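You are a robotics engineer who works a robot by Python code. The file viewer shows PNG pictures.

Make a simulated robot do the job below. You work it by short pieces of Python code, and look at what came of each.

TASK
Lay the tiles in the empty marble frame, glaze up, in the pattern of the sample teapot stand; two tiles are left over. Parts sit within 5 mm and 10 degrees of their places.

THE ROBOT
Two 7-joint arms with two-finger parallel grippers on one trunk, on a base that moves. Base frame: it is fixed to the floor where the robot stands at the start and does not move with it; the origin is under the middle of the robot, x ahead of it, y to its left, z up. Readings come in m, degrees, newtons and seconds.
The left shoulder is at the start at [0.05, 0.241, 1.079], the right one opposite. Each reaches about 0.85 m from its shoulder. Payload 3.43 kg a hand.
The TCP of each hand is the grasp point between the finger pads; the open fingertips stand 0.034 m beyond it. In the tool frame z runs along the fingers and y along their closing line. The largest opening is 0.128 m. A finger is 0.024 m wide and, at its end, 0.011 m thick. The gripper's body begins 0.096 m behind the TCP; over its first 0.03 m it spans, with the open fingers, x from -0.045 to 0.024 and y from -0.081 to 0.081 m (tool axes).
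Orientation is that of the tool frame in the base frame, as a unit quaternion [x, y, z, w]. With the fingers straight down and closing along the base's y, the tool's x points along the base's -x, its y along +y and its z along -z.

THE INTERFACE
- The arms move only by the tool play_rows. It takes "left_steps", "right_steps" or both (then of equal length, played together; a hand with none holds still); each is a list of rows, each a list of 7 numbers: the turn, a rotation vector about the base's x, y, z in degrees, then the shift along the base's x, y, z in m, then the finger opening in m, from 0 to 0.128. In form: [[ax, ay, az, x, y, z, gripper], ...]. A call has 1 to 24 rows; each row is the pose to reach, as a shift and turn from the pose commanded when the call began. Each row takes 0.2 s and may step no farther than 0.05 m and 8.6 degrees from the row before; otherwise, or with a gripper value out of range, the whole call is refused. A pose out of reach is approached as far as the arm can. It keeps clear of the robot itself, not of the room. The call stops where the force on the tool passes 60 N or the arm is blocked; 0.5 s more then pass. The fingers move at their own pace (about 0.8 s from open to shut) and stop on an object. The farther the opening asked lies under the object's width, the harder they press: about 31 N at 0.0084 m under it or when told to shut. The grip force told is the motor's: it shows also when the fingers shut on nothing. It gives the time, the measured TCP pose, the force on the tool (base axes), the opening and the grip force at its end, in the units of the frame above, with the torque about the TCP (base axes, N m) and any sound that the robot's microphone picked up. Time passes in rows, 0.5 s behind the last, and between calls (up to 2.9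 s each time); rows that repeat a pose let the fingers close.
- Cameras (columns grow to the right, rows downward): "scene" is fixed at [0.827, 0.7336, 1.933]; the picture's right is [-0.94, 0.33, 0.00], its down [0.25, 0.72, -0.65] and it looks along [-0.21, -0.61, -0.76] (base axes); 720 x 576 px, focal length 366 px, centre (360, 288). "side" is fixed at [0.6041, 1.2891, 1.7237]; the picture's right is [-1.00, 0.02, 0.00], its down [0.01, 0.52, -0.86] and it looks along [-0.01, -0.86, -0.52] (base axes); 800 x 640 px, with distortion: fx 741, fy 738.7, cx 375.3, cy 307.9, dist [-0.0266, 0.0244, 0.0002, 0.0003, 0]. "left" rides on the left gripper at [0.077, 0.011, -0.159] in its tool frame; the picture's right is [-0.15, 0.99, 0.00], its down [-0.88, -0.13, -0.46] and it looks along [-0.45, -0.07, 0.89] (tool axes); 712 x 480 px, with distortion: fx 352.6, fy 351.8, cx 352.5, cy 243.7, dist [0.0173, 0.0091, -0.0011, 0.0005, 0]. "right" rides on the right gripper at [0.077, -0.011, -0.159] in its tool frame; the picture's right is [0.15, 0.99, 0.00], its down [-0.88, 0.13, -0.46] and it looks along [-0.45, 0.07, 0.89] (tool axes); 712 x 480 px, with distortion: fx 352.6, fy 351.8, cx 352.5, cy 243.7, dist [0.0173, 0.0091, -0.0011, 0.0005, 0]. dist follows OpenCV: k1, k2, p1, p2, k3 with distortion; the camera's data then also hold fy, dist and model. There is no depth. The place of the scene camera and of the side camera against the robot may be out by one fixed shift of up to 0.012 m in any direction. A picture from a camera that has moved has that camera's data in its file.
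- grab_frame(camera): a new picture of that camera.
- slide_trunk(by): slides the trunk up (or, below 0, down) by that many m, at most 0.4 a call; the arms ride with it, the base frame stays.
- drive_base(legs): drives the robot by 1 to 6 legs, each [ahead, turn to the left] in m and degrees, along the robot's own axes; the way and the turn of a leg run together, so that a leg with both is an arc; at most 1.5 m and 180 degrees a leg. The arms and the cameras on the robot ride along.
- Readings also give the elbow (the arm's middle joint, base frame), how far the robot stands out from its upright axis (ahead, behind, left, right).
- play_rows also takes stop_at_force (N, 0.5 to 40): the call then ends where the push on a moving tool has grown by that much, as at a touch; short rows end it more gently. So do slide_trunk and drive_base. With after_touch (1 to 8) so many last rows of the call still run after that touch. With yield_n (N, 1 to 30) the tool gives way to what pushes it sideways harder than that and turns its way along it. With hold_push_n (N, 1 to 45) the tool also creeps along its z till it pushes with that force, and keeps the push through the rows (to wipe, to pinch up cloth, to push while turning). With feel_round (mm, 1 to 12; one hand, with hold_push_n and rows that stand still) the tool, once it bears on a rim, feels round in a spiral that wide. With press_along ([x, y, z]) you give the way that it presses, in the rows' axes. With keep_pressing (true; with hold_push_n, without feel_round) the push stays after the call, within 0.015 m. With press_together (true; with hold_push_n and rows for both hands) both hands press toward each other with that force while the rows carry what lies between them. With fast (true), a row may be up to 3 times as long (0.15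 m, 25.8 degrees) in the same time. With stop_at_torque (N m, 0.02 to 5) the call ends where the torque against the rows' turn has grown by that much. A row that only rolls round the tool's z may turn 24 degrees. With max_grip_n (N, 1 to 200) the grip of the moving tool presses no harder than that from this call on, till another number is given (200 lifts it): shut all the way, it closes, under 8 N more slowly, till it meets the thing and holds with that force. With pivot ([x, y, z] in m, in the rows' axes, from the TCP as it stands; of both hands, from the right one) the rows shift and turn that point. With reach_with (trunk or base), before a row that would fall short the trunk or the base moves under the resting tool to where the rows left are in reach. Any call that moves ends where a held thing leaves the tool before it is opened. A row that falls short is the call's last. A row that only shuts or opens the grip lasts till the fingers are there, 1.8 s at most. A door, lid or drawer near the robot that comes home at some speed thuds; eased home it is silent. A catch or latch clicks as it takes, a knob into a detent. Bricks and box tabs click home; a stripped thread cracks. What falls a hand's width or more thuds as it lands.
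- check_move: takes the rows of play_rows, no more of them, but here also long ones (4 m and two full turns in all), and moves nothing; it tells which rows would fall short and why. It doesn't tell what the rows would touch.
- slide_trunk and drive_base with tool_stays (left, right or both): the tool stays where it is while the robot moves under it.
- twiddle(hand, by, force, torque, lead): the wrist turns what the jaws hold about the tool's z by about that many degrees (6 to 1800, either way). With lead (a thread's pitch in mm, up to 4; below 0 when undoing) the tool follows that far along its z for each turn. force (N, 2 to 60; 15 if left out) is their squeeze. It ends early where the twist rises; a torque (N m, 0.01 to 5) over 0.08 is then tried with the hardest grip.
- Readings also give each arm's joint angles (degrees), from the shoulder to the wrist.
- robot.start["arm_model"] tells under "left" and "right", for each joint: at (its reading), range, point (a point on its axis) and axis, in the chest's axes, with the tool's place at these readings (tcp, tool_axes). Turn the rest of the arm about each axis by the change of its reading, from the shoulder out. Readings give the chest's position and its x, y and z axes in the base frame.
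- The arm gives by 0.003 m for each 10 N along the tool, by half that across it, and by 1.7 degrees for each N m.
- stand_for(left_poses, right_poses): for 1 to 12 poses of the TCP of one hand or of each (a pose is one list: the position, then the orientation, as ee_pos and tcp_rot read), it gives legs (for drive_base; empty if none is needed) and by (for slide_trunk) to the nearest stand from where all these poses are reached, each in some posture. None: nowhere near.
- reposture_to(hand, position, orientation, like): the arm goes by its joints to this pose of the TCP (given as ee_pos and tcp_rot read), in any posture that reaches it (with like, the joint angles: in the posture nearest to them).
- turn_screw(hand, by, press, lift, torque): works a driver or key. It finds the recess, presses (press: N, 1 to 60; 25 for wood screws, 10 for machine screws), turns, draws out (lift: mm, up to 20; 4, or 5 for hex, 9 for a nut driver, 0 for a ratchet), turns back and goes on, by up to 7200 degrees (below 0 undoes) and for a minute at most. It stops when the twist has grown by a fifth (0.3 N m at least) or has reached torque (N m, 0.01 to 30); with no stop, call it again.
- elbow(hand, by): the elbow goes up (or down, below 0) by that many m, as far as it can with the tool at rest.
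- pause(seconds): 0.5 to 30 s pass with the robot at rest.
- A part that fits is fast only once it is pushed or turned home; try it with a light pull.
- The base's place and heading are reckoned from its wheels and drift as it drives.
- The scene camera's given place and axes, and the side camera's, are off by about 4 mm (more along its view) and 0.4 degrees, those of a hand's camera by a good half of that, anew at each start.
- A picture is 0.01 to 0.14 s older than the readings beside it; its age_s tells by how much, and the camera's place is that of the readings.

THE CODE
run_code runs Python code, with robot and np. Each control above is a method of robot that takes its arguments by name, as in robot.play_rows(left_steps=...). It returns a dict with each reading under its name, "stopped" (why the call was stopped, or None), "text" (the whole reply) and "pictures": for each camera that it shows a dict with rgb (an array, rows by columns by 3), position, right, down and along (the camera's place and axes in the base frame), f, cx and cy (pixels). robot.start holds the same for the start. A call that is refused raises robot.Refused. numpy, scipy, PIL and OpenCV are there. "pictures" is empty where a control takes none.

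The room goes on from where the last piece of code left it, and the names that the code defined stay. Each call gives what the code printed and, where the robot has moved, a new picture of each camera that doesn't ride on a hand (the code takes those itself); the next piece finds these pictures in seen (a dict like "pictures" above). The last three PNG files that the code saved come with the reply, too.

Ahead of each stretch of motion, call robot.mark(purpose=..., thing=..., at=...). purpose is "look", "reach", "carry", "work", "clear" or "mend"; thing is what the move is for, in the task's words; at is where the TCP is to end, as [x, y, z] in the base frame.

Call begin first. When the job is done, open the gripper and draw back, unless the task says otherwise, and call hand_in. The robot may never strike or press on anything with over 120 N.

Request:
begin()

```text
The code runs in /workdir/runs/start0.
clock: 0.0
left_ee_pos: [0.3867, 0.2131, 1.0386]
left_tcp_rot: [-0.001, 1.0, 0.0, 0.0]
left_ft_force: [-0.2, 0.1, 0.2]
left_ft_torque: [-0.01, 0.02, 0.0]
left_finger_gap: 0.1279
left_grip_force: 0.1
left_joint angles: [104.1, 46.8, -69.7, 108.3, -69.5, 115.2, -112.1]
left_elbow: [0.2662, 0.4556, 1.1388]
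right_ee_pos: [0.3422, -0.1504, 1.0719]
right_tcp_rot: [0.0, 1.0, 0.001, -0.001]
right_ft_force: [-0.6, 0.3, 0.3]
right_ft_torque: [0.02, 0.01, 0.0]
right_finger_gap: 0.1279
right_grip_force: 0.1
right_joint angles: [109.3, 37.1, -67.0, 110.3, -61.0, 115.2, -97.0]
right_elbow: [0.2904, -0.4168, 1.1689]
trunk travel left (down, up): [-0.25, 0.151]
robot x, y, heading: [-0.0014, 0.0004, 0.1]
stands out: [0.431, 0.28, 0.523, 0.481]
chest position: [0.0005, -0.0007, 1.0781]
chest axes: [[1.0, 0.0, 0.0], [0.0, 1.0, 0.0], [0.0, 0.0, 1.0]]
at 0 s; pictures: scene, side
```

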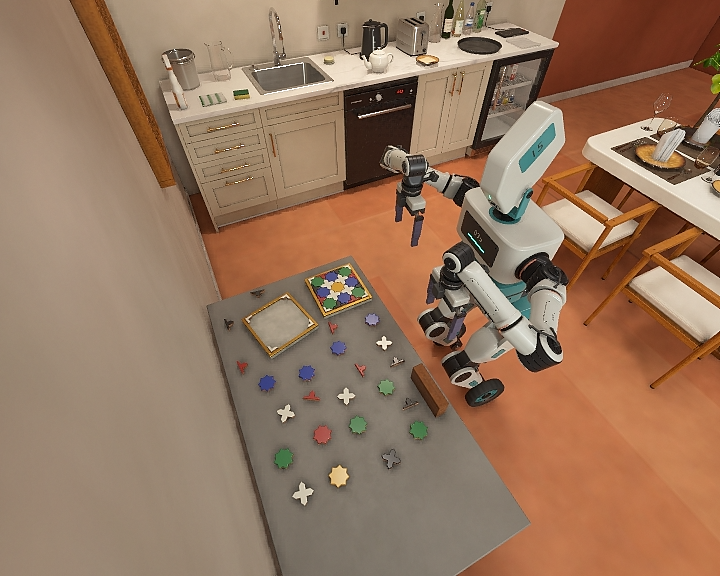

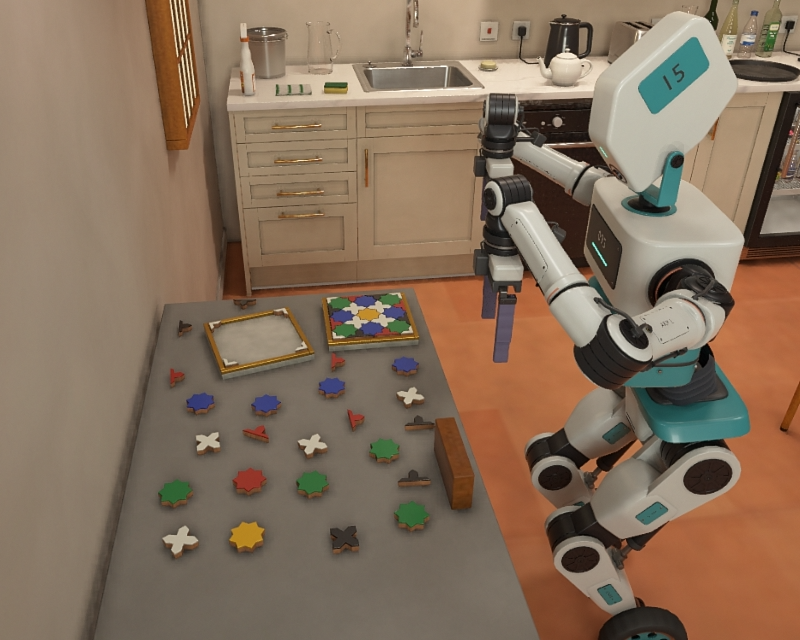

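```python
from PIL import Image
import cv2
S=robot.start
print(S.keys())
for k,v in S['pictures'].items():
    print(k,{a:(b if a!='rgb' else b.shape) for a,b in v.items()})
sc=S['pictures']['scene']; sd=S['pictures']['side']
def sv(name,im,box=None,z=1):
    i=Image.fromarray(im)
    if box: i=i.crop(box)
    if z!=1: i=i.resize((int(i.width*z),int(i.height*z)),Image.LANCZOS)
    i.save(name)
sv('a.png',sd['rgb'],(140,270,500,580),4)
L=robot.grab_frame(camera='left'); R=robot.grab_frame(camera='right')
print(L.keys())
L=L['pictures']['left'];R=R['pictures']['right']
print({a:(b if a!='rgb' else b.shape) for a,b in L.items()})
sv('b.png',L['rgb'],None,2); sv('c.png',R['rgb'],None,2)
print(S['arm_model'])
```

```text
dict_keys(['stopped', 'text', 'clock', 'left_ee_pos', 'left_tcp_rot', 'left_ft_force', 'left_ft_torque', 'left_finger_gap', 'left_grip_force', 'left_joint angles', 'left_elbow', 'right_ee_pos', 'right_tcp_rot', 'right_ft_force', 'right_ft_torque', 'right_finger_gap', 'right_grip_force', 'right_joint angles', 'right_elbow', 'trunk travel left (down, up)', 'robot x, y, heading', 'stands out', 'chest position', 'chest axes', 'pictures', 'arm_model'])
scene {'position': array([0.827 , 0.7336, 1.933 ]), 'right': array([-0.9443,  0.329 ,  0.    ]), 'down': array([ 0.2514,  0.7214, -0.6453]), 'along': array([-0.2123, -0.6094, -0.7639]), 'f': 365.8, 'cx': 360.0, 'cy': 288.0, 'age_s': 0.107, 'rgb': (576, 720, 3)}
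right {'position': array([ 0.265 , -0.1613,  1.2306]), 'right': array([-0.1464,  0.9892,  0.0016]), 'down': array([0.8811, 0.1297, 0.4548]), 'along': array([ 0.4497,  0.068 , -0.8906]), 'f': 352.6, 'cx': 352.5, 'cy': 243.7, 'fy': 351.8, 'dist': array([ 0.0173,  0.0091, -0.0011,  0.0005,  0.    ]), 'model': 'radial', 'age_s': 0.032, 'rgb': (480, 712, 3)}
left {'position': array([0.3101, 0.2236, 1.1983]), 'right': array([ 0.1433,  0.9897, -0.0014]), 'down': array([ 0.8807, -0.1269,  0.4563]), 'along': array([ 0.4514, -0.0666, -0.8898]), 'f': 352.6, 'cx': 352.5, 'cy': 243.7, 'fy': 351.8, 'dist': array([ 0.0173,  0.0091, -0.0011,  0.0005,  0.    ]), 'model': 'radial', 'age_s': 0.043, 'rgb': (480, 712, 3)}
side {'position': array([0.6041, 1.2891, 1.7237]), 'right': array([-0.9999,  0.0154,  0.    ]), 'down': array([ 0.0079,  0.5152, -0.857 ]), 'along': array([-0.0132, -0.8569, -0.5152]), 'f': 741.0, 'cx': 375.3, 'cy': 307.9, 'fy': 738.7, 'dist': array([-0.0266,  0.0244,  0.0002,  0.0003,  0.    ]), 'model': 'radial', 'age_s': 0.103, 'rgb': (640, 800, 3)}
dict_keys(['stopped', 'text', 'taken', 'pictures'])
{'position': array([0.3101, 0.2236, 1.1983]), 'right': array([ 0.1433,  0.9897, -0.0014]), 'down': array([ 0.8807, -0.1269,  0.4563]), 'along': array([ 0.4514, -0.0666, -0.8898]), 'f': 352.6, 'cx': 352.5, 'cy': 243.7, 'fy': 351.8, 'dist': array([ 0.0173,  0.0091, -0.0011,  0.0005,  0.    ]), 'model': 'radial', 'age_s': 0.043, 'rgb': (480, 712, 3)}
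{'left': {'at': [104.11, 46.84, -69.68, 108.27, -69.53, 115.16, -112.06], 'range': [[-66.0, 170.0], [-23.0, 147.0], [-147.0, 147.0], [2.0, 144.0], [-164.0, 164.0], [-115.0, 115.0], [-172.0, 172.0]], 'point': [[0.05, 0.1768, 0.0], [0.05, 0.2412, 0.0], [0.1117, 0.309, 0.0155], [0.2672, 0.4544, 0.0618], [0.3163, 0.3838, 0.109], [0.3859, 0.2129, 0.1958], [0.3859, 0.2129, 0.1408]], 'axis': [[0.0, -1.0, 0.0], [-0.2437, 0.0, 0.9698], [-0.6634, -0.7294, -0.1667], [0.4742, -0.2375, -0.8478], [-0.3416, 0.8378, -0.4258], [0.926, 0.3775, -0.0002], [-0.0001, 0.0008, 1.0]], 'slides': [False, False, False, False, False, False, False], 'tcp': [0.386, 0.2127, -0.0402], 'tool_axes': [[-1.0, -0.002, -0.0001], [-0.002, 1.0, -0.0008], [0.0001, -0.0008, -1.0]]}, 'right': {'at': [109.27, 37.11, -67.0, 110.27, -61.03, 115.16, -97.02], 'range': [[-66.0, 170.0], [-23.0, 147.0], [-147.0, 147.0], [2.0, 144.0], [-164.0, 164.0], [-115.0, 115.0], [-172.0, 172.0]], 'point': [[0.05, -0.1767, 0.0], [0.05, -0.2411, 0.0], [0.12, -0.2973, 0.0245], [0.2913, -0.4135, 0.0926], [0.3187, -0.3336, 0.1423], [0.3412, -0.1505, 0.2294], [0.3412, -0.1504, 0.1744]], 'axis': [[0.0, -1.0, 0.0], [0.33, 0.0, -0.944], [0.7528, -0.6034, 0.2632], [-0.5263, -0.3116, 0.7912], [0.1101, 0.8976, 0.4268], [-0.9926, 0.1218, -0.0002], [0.0004, 0.0017, -1.0]], 'slides': [False, False, False, False, False, False, False], 'tcp': [0.3413, -0.1501, -0.0066], 'tool_axes': [[-1.0, -0.0003, -0.0004], [-0.0003, 1.0, 0.0017], [0.0004, 0.0017, -1.0]]}}
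at 0 s; pictures: a.png, b.png, c.png
```

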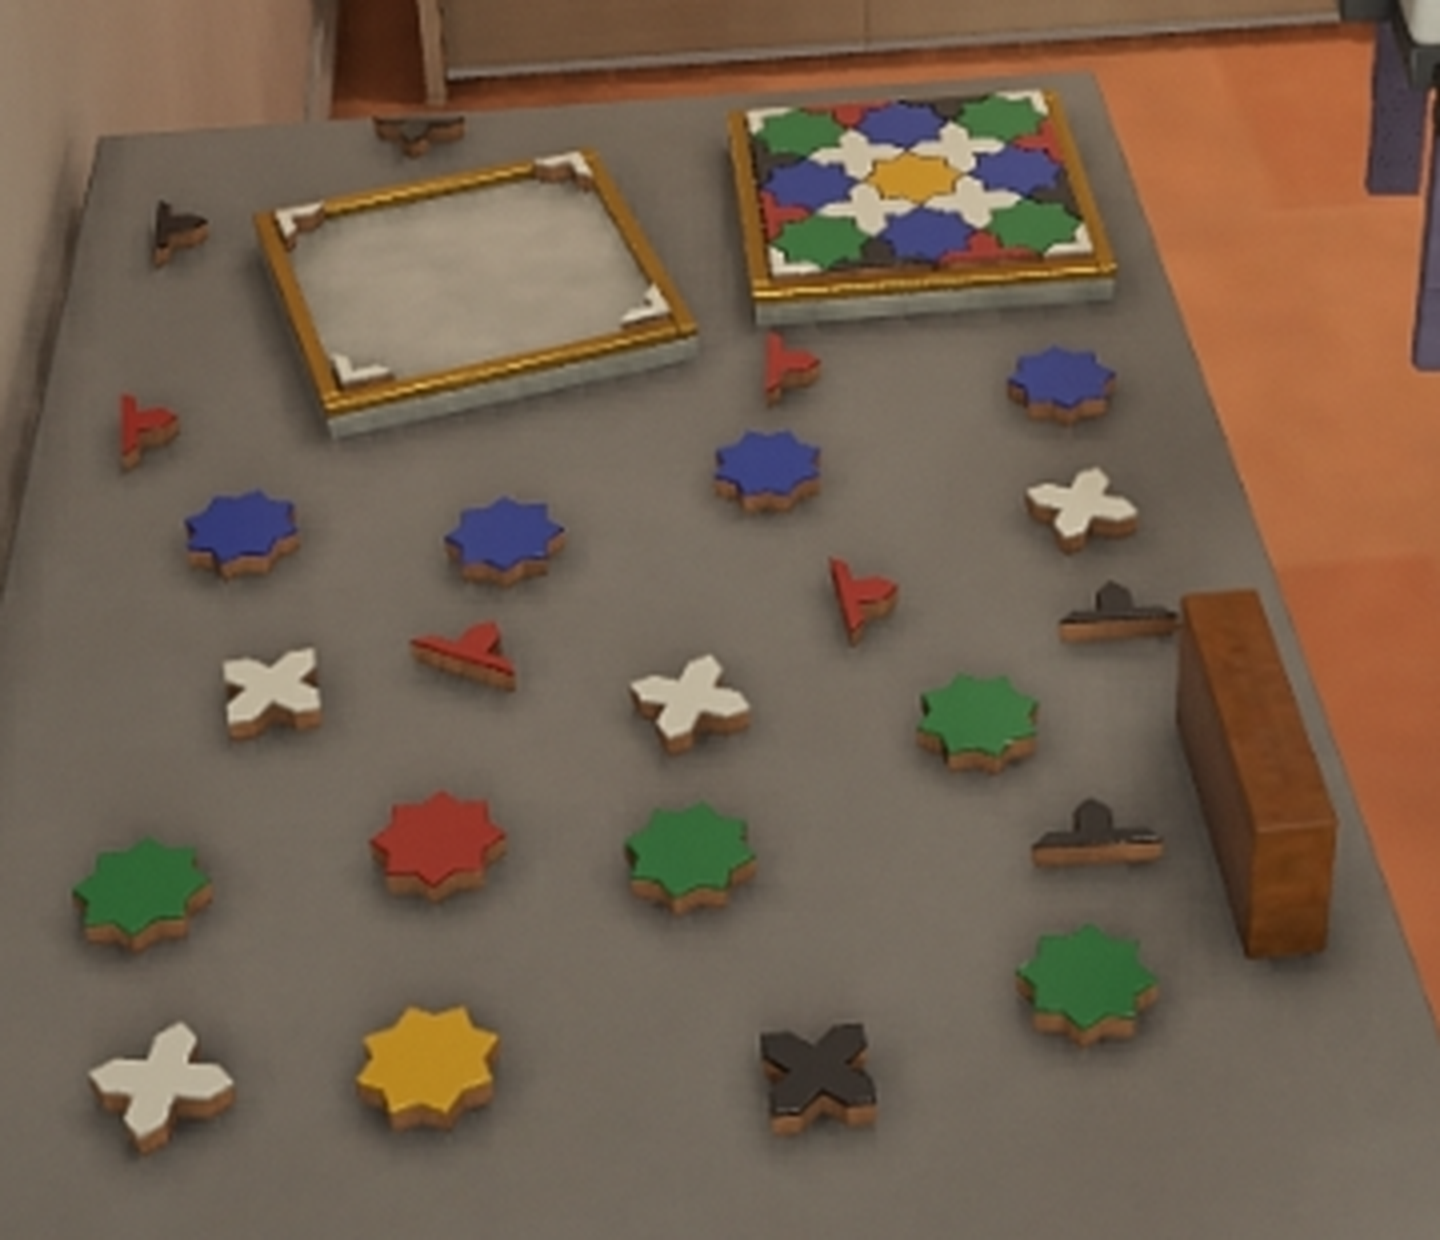

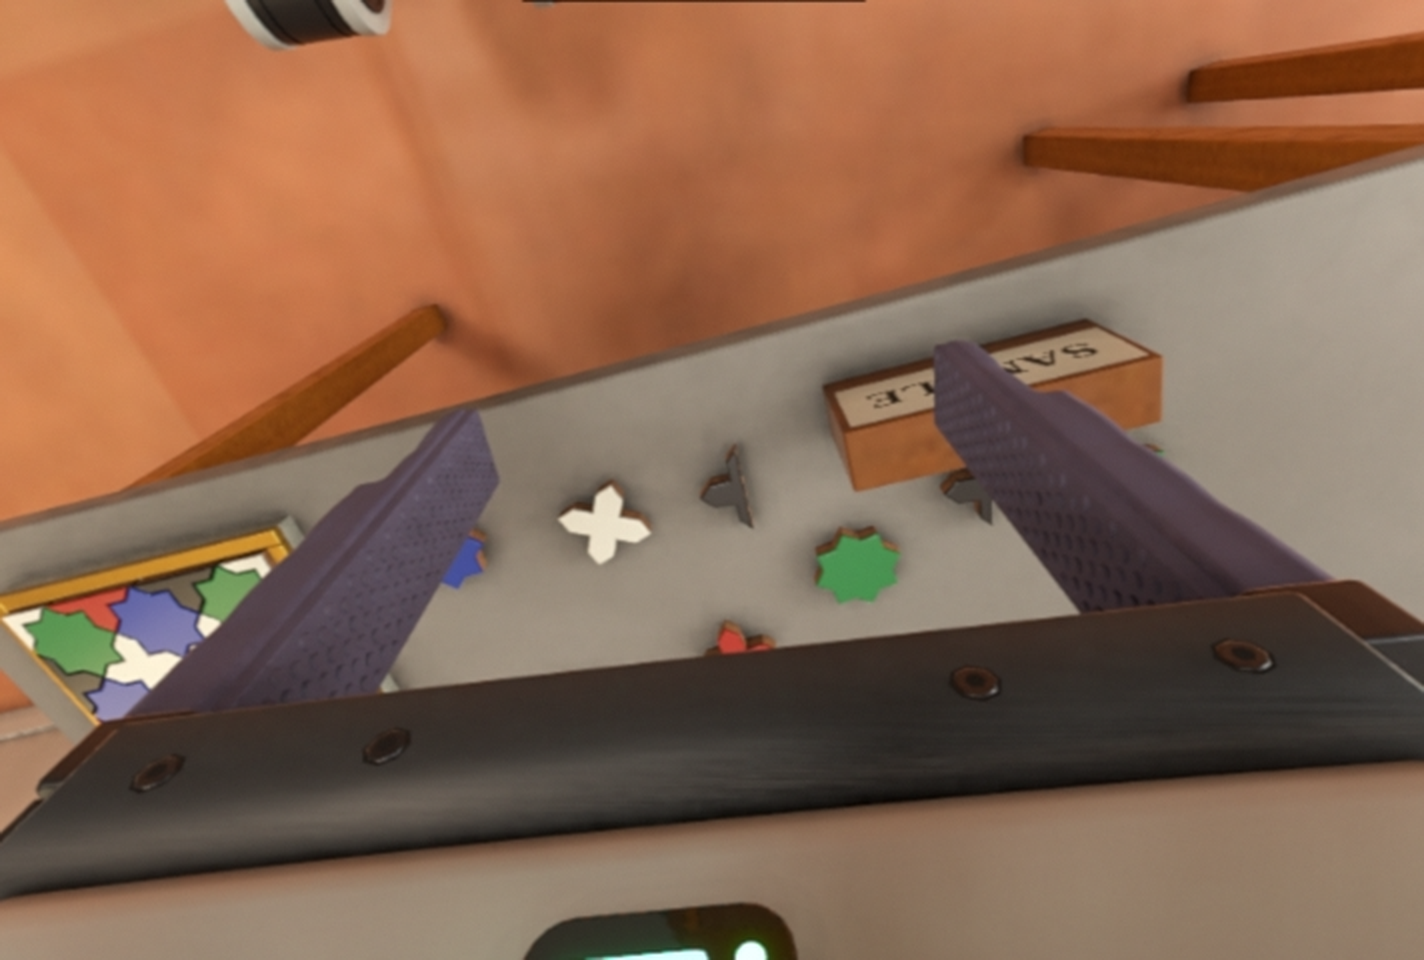

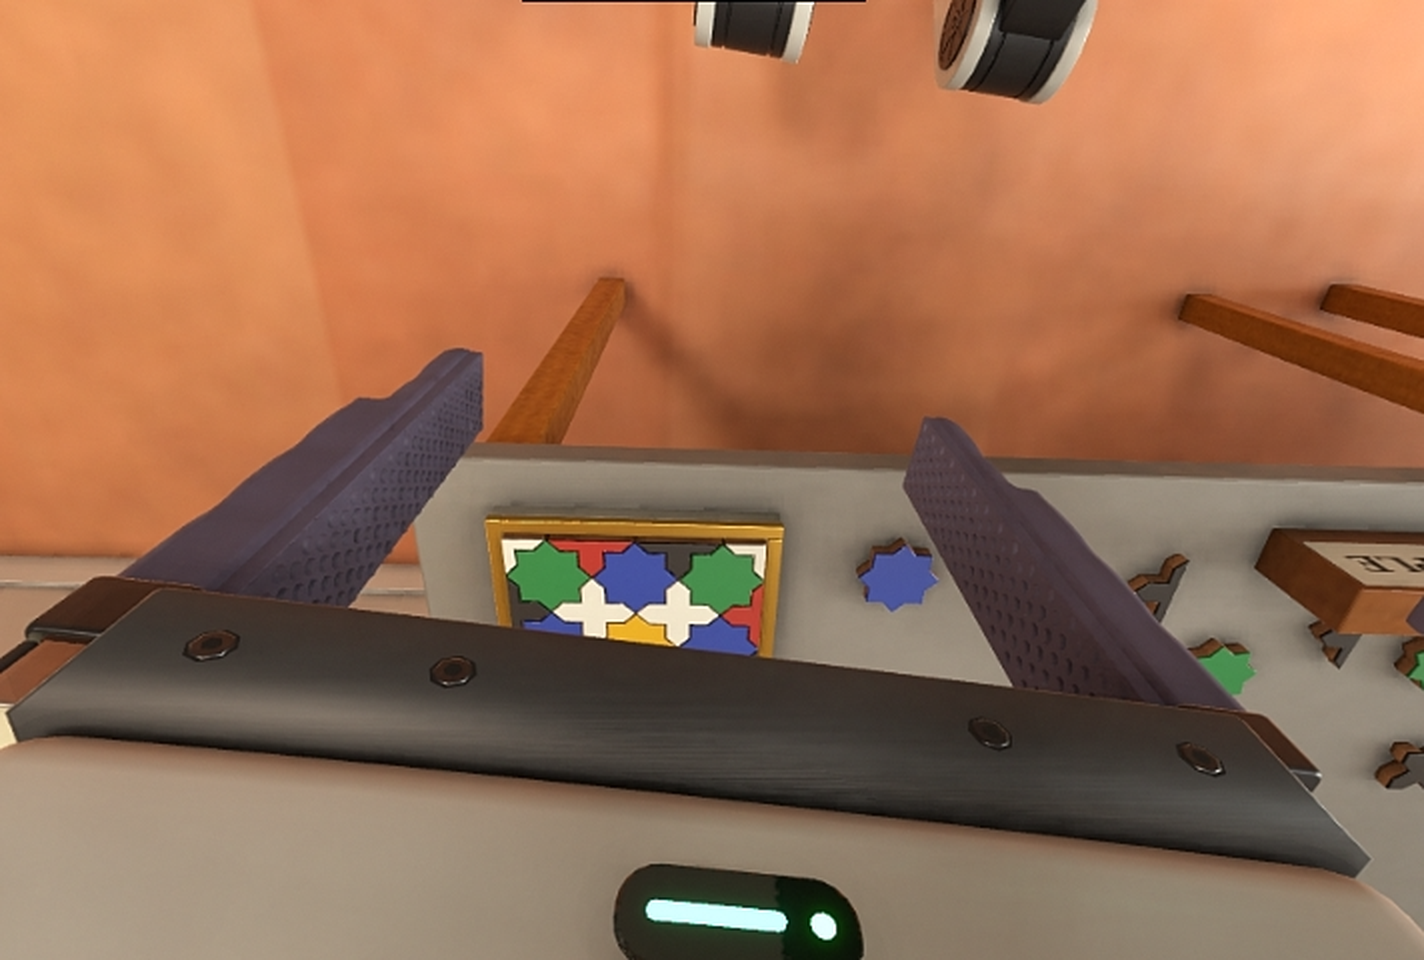

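```python
sv('a.png',sd['rgb'],(190,280,430,390),6)
sv('b.png',sc['rgb'],(205,250,455,520),5)
sv('c.png',R['rgb'],(230,240,490,340),6)
```

```text
at 0 s; pictures: a.png, b.png, c.png
```

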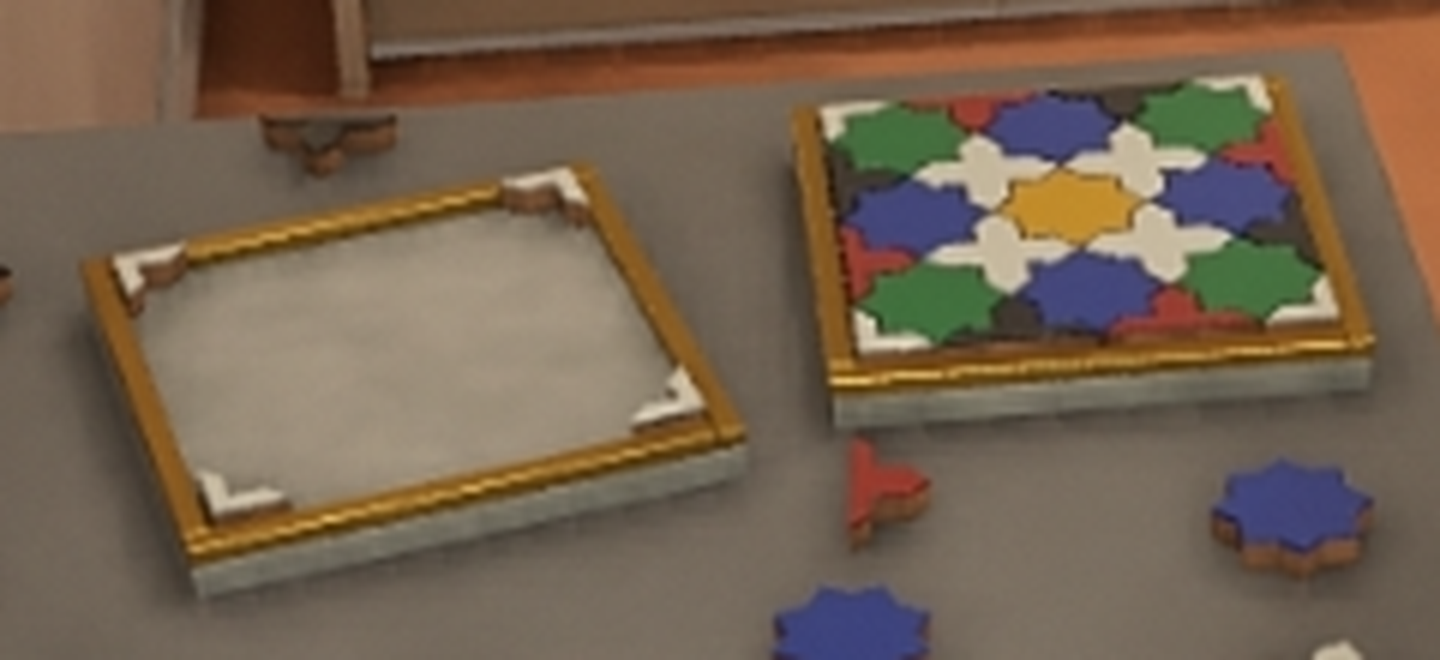

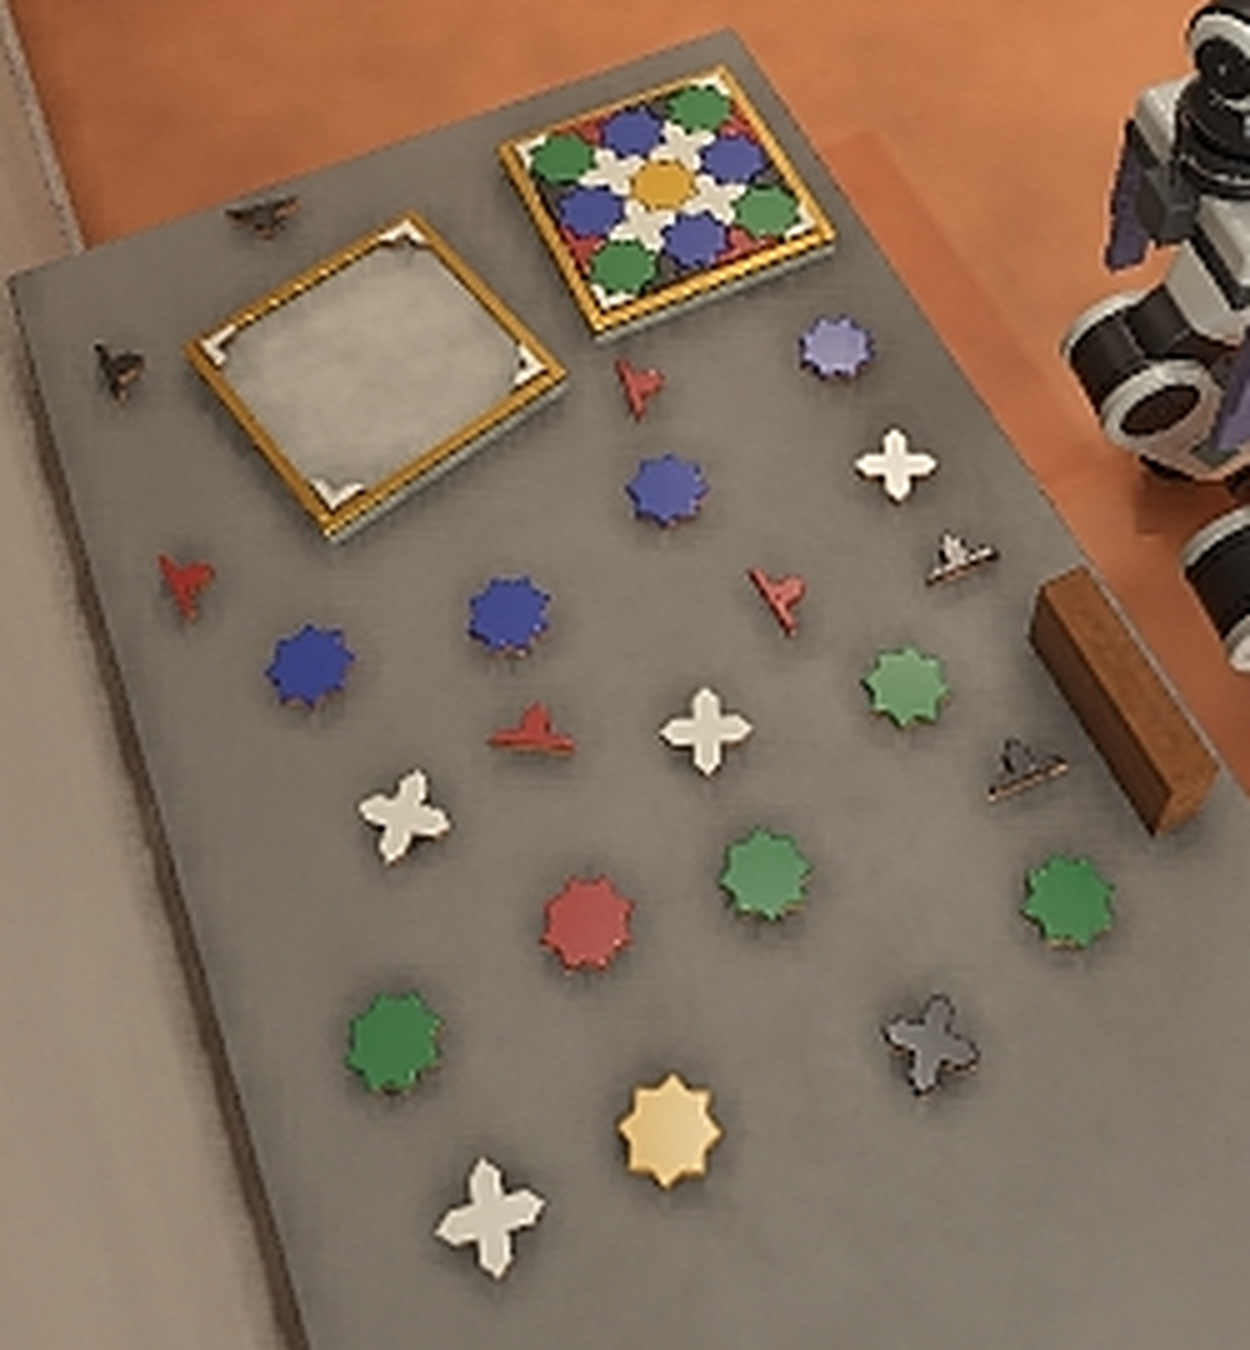

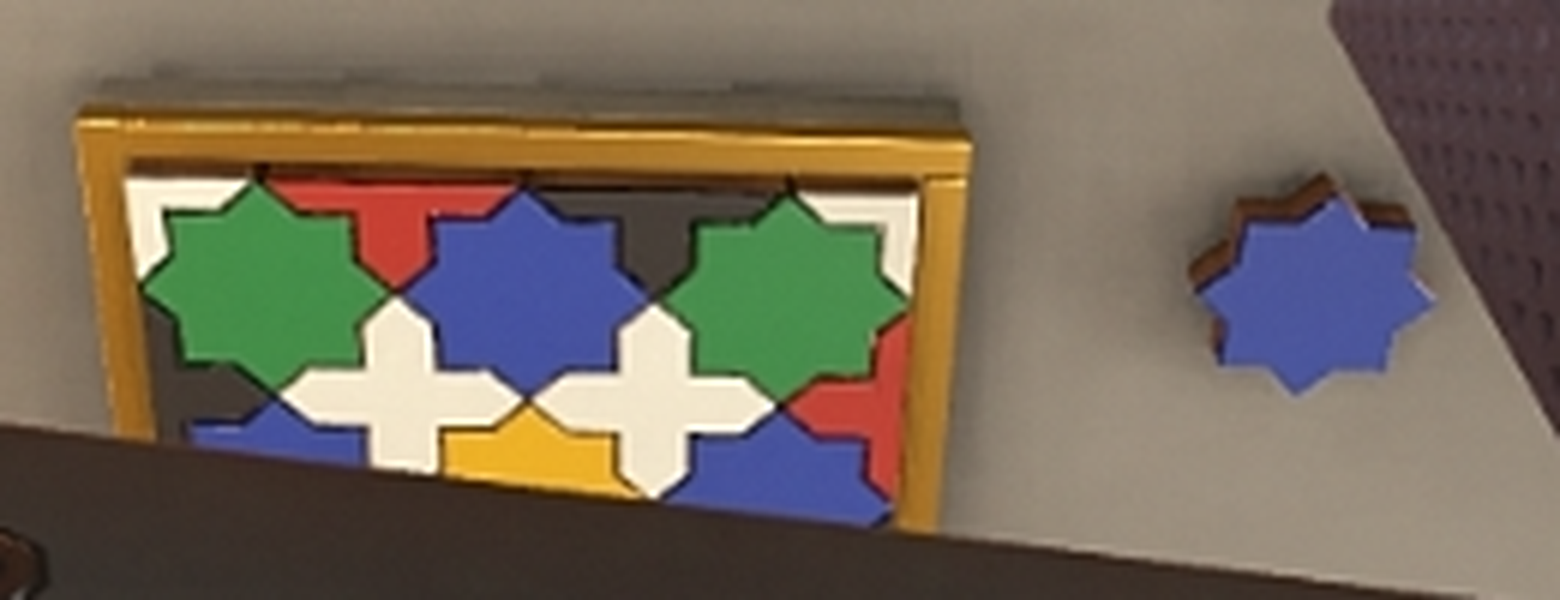

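```python
from scipy.spatial.transform import Rotation as Rot
from scipy.optimize import least_squares, minimize
def KD(c):
    K=np.array([[c['f'],0,c['cx']],[0,c.get('fy',c['f']),c['cy']],[0,0,1.]])
    D=np.array(c.get('dist',np.zeros(5)),float)
    return K,D
def Rc(c):
    M=np.array([c['right'],c['down'],c['along']],float)
    u,s,vt=np.linalg.svd(M); return u@vt
def proj(c,P):
    P=np.asarray(P,float); sh=P.shape[:-1]
    q=(P.reshape(-1,3)-c['position'])@Rc(c).T
    K,D=KD(c)
    x=q[:,0]/q[:,2];y=q[:,1]/q[:,2];r2=x*x+y*y
    rad=1+D[0]*r2+D[1]*r2**2+D[4]*r2**3
    xd=x*rad+2*D[2]*x*y+D[3]*(r2+2*x*x); yd=y*rad+D[2]*(r2+2*y*y)+2*D[3]*x*y
    return np.stack([K[0,0]*xd+K[0,2],K[1,1]*yd+K[1,2]],-1).reshape(sh+(2,))
def ray(c,uv):
    K,D=KD(c)
    p=cv2.undistortPoints(np.asarray(uv,float).reshape(-1,1,2),K,D).reshape(-1,2)
    d=np.c_[p,np.ones(len(p))]@Rc(c)
    return d/np.linalg.norm(d,axis=1)[:,None]
def onz(c,uv,z):
    d=ray(c,uv); t=(z-c['position'][2])/d[:,2]
    return c['position']+d*t[:,None]
def tri(obs):
    A=np.zeros((3,3));b=np.zeros(3)
    for c,uv in obs:
        d=ray(c,uv)[0];M=np.eye(3)-np.outer(d,d);A+=M;b+=M@c['position']
    p=np.linalg.solve(A,b)
    return p,[np.round(proj(c,p)-uv,1) for c,uv in obs]
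def A4(u,v): return np.array([140+u/4-.5,270+v/4-.5])
def B5(u,v): return np.array([205+u/5-.5,250+v/5-.5])
print('blue',tri([(sd,A4(1062,376)),(sc,B5(836,347)),(R,np.array([230+1316/6-.5,240+295/6-.5]))]))
print('blue sd R',tri([(sd,A4(1062,376)),(R,np.array([230+1316/6-.5,240+295/6-.5]))]))
print('white',tri([(sd,A4(1083,503)),(sc,B5(896,464)),(L,np.array([604/2-.5,526/2-.5]))]))
print('green',tri([(sd,A4(979,715)),(sc,B5(906,686)),(L,np.array([857/2-.5,568/2-.5]))]))
print('green RL',tri([(R,np.array([1220/2-.5,672/2-.5])),(L,np.array([857/2-.5,568/2-.5]))]))
for n,a,b in [('y',(428,1060),(669,1130)),('w',(162,1080),(490,1218)),('b',(242,525),(310,665)),('samp',(912,176),(663,185))]:
    print(n,tri([(sd,A4(*a)),(sc,B5(*b))]))
def ortho(c,z,x0,x1,y0,y1,res=0.0005):
    # picture: up=+x, left=+y
    xs=np.arange(x1,x0,-res); ys=np.arange(y1,y0,-res)
    X,Y=np.meshgrid(xs,ys,indexing='ij')
    uv=proj(c,np.stack([X,Y,np.full_like(X,z)],-1)).astype(np.float32)
    return cv2.remap(c['rgb'],uv[...,0],uv[...,1],cv2.INTER_CUBIC)
```

```text
blue (array([0.5235941 , 0.00980814, 0.82095823]), [array([-0.9, -1.7]), array([1.4, 1.3]), array([-2.6,  0.6])])
blue sd R (array([0.52237952, 0.0137959 , 0.81963514]), [array([-0.2, -0.1]), array([ 0.2, -0.3])])
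white (array([0.51961388, 0.12224509, 0.82188754]), [array([-1.3, -1.2]), array([1.6, 2.2]), array([-5.4,  1.9])])
green (array([0.57398379, 0.27702795, 0.82153577]), [array([-0.9, -1. ]), array([1.8, 1.7]), array([-4.1,  2.1])])
green RL (array([0.57961227, 0.28442473, 0.80777544]), [array([-0. ,  0.8]), array([-0.1, -0.9])])
y (array([0.79741085, 0.46719011, 0.80989864]), [array([-0.9,  0.3]), array([ 0.4, -0.4])])
w (array([0.90167291, 0.47682923, 0.81039261]), [array([-1.5,  0.4]), array([ 0.7, -0.6])])
b (array([0.93807412, 0.11806081, 0.80553671]), [array([-1.5,  0.4]), array([ 0.8, -0.6])])
samp (array([ 0.60003753, -0.19601491,  0.81524094]), [array([-0.2,  0.1]), array([ 0.1, -0.1])])
at 0 s; pictures: none, as the robot has not moved
```

```python
from PIL import ImageDraw
def orthog(c,z,x0,x1,y0,y1,res,name,step=0.05):
    o=Image.fromarray(ortho(c,z,x0,x1,y0,y1,res)); d=ImageDraw.Draw(o)
    for x in np.arange(np.ceil(x0/step)*step,x1,step):
        v=(x1-x)/res; d.line([(0,v),(12,v)],fill=(255,255,0)); d.text((14,v-5),'%.2f'%x,fill=(255,255,0))
        for y in np.arange(np.ceil(y0/step)*step,y1,step):
            u=(y1-y)/res; d.ellipse([u-1,v-1,u+1,v+1],fill=(0,255,255))
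    for y in np.arange(np.ceil(y0/step)*step,y1,step):
        u=(y1-y)/res; d.line([(u,0),(u,12)],fill=(255,255,0)); d.text((u-10,14),'%.2f'%y,fill=(255,255,0))
    o.save(name)
orthog(sd,0.815,0.42,1.08,-0.38,0.58,0.0006,'a.png')
orthog(sc,0.815,0.42,1.08,-0.38,0.58,0.0006,'b.png')
```

```text
at 0 s; pictures: a.png, b.png
```

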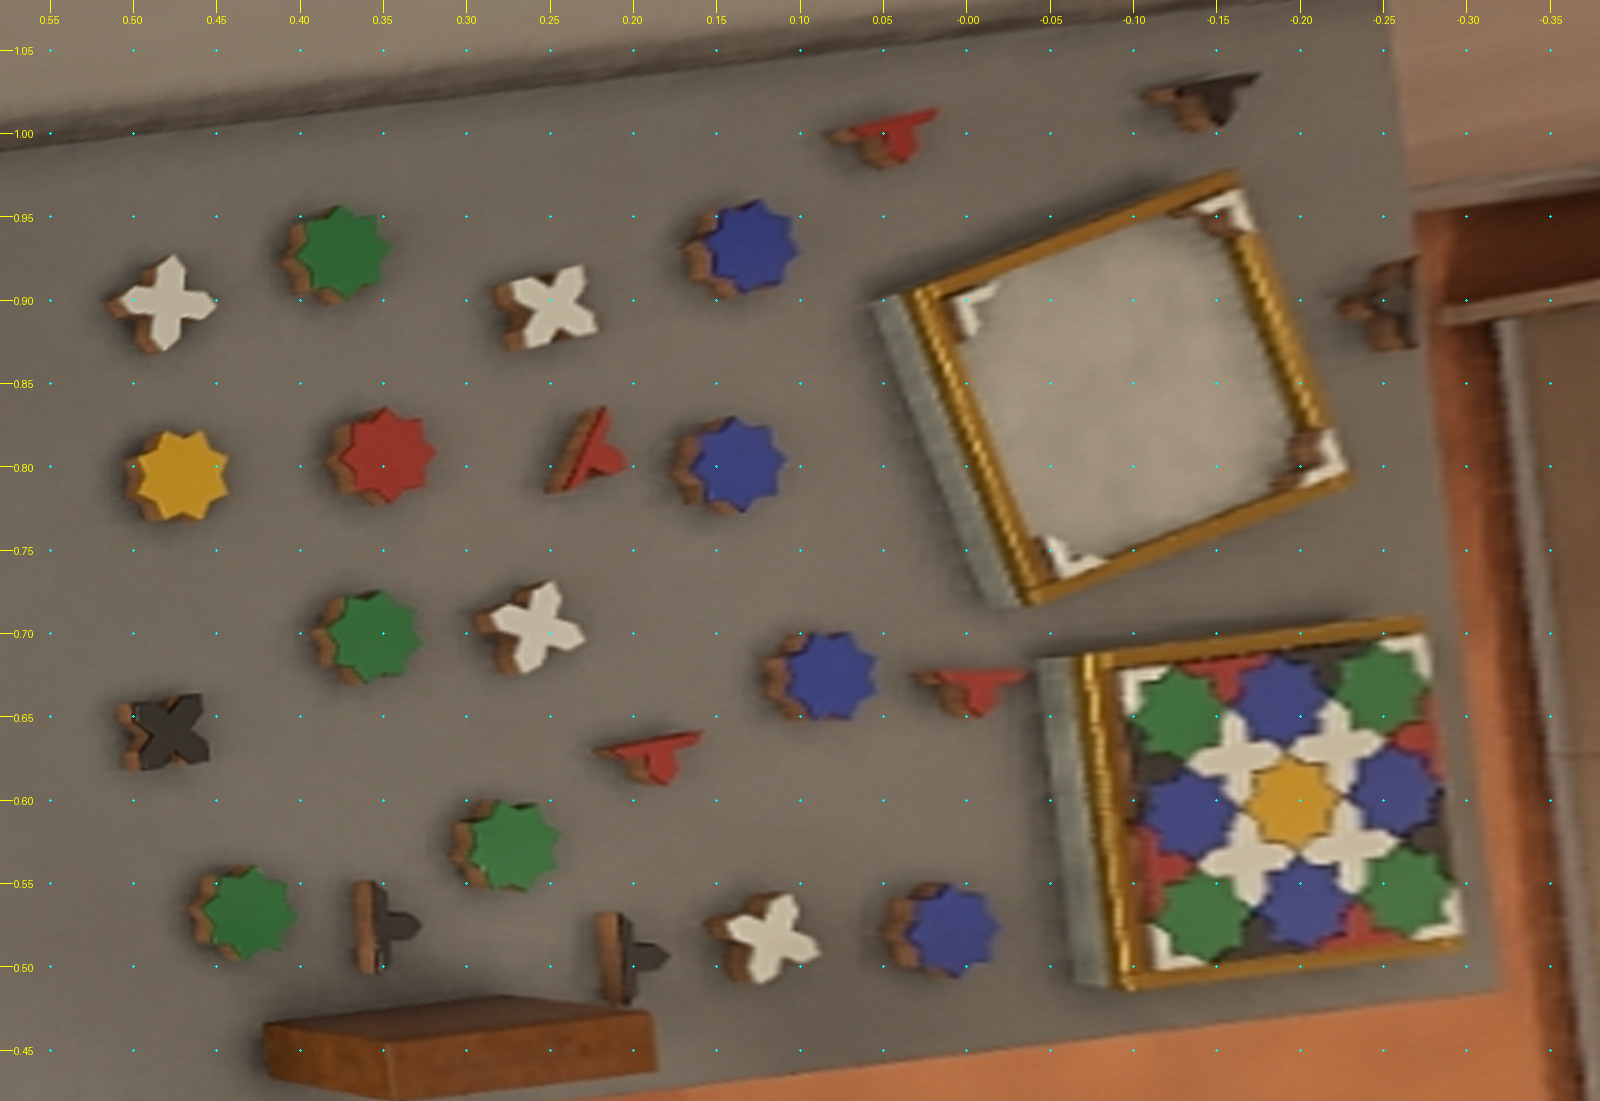

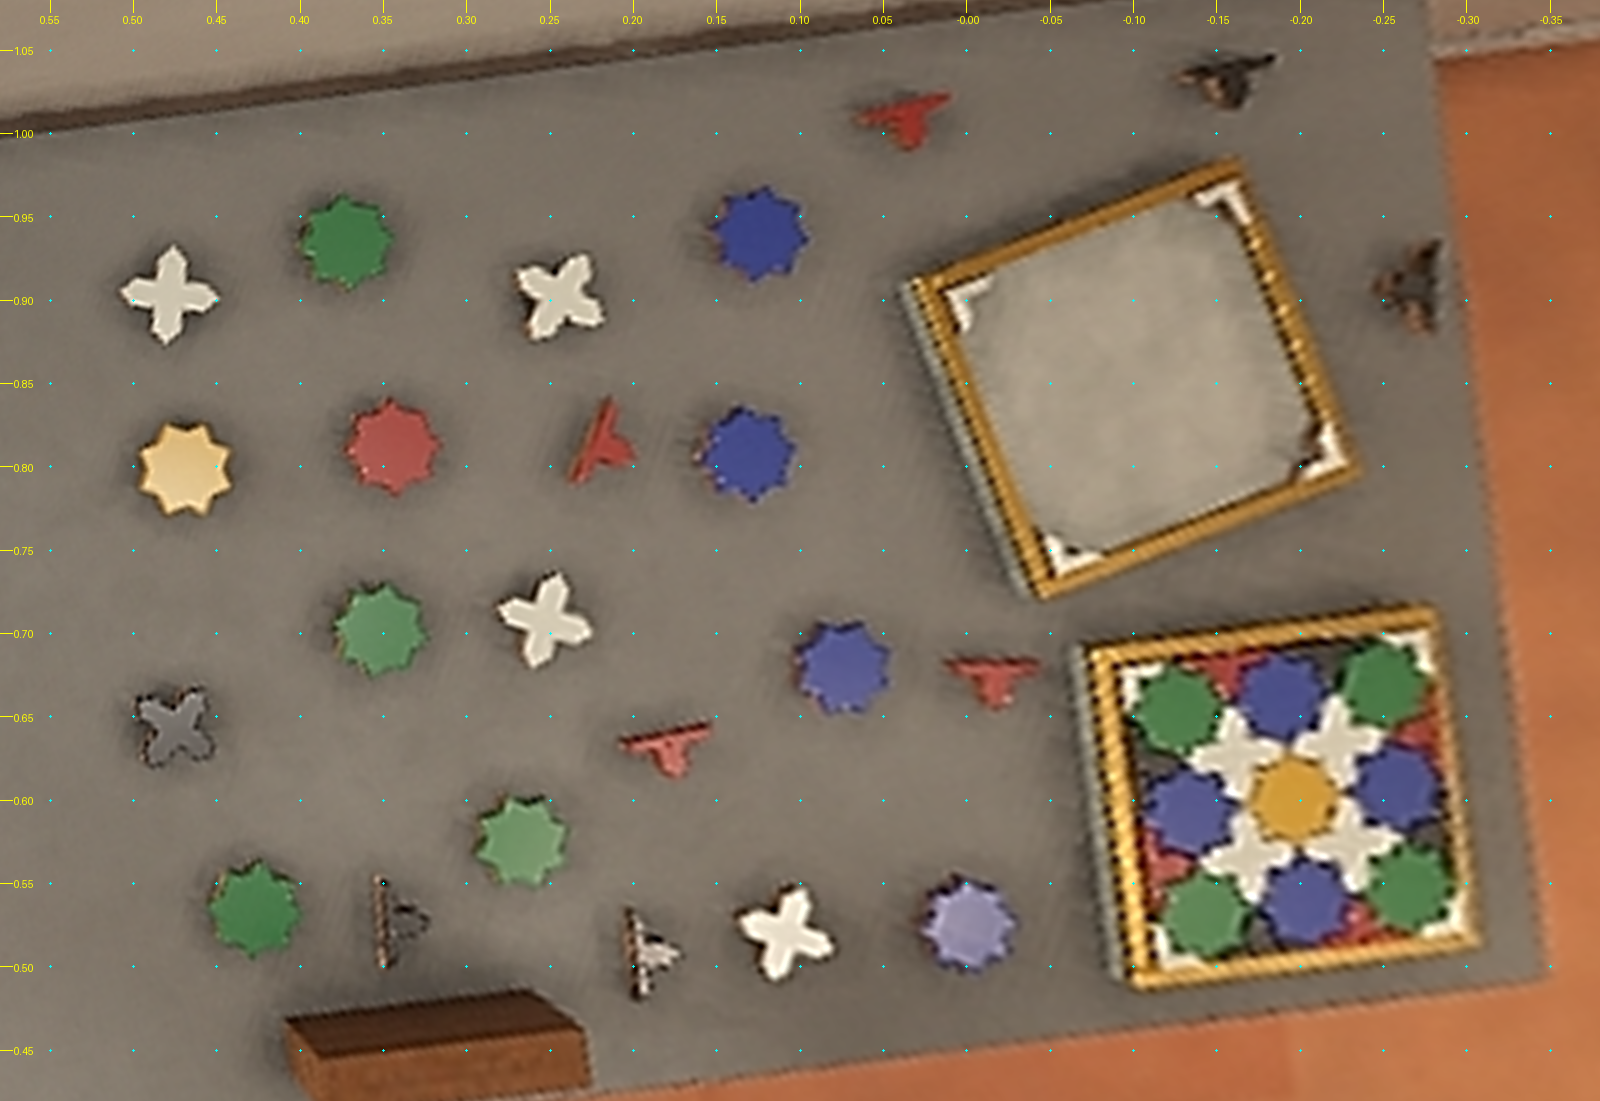

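```python
def qdown(yaw,lean=0):
    # yaw: turn about base z from the start pose
    return (Rot.from_euler('z',yaw,degrees=True)*Rot.from_euler('y',-lean,degrees=True)*Rot.from_quat([0,1,0,0]))
def pose(x,y,z,yaw=0,lean=0): return [x,y,z]+list(qdown(yaw,lean).as_quat())
def sf(**k):
    r=robot.stand_for(**k); return r if not isinstance(r,dict) else r.get('text',r)
print(sf(right_poses=[pose(0.85,-0.1,0.86)]))
print(sf(right_poses=[pose(0.94,-0.13,0.86)]))
print(sf(right_poses=[pose(1.025,-0.15,0.85)]))
print(sf(right_poses=[pose(1.025,-0.15,0.85),pose(1.0,0.04,0.85),pose(0.52,0,0.85)]))
print(sf(left_poses=[pose(0.9,0.48,0.85),pose(0.85,-0.1,0.86)]))
print(sf(left_poses=[pose(0.9,0.48,0.85)],right_poses=[pose(0.94,-0.13,0.86)]))
sv('a.png',sd['rgb'],(420,150,800,640),2.5)
sv('b.png',sc['rgb'],(370,130,600,420),4)
```

```text
legs: [[0.3, 0.0], [0.0, 15.0]]
by: 0.0
legs: [[0.225, 0.0], [0.0, 60.0]]
by: 0.0
legs: [[0.0, -32.5], [0.9779, 0.0], [0.0, 92.5]]
by: 0.0
legs: None
by: None
legs: [[0.0, 33.7], [0.2704, 0.0], [0.0, -93.7]]
by: -0.1
legs: None
by: None
at 0 s; pictures: scene, side, a.png, b.png
```

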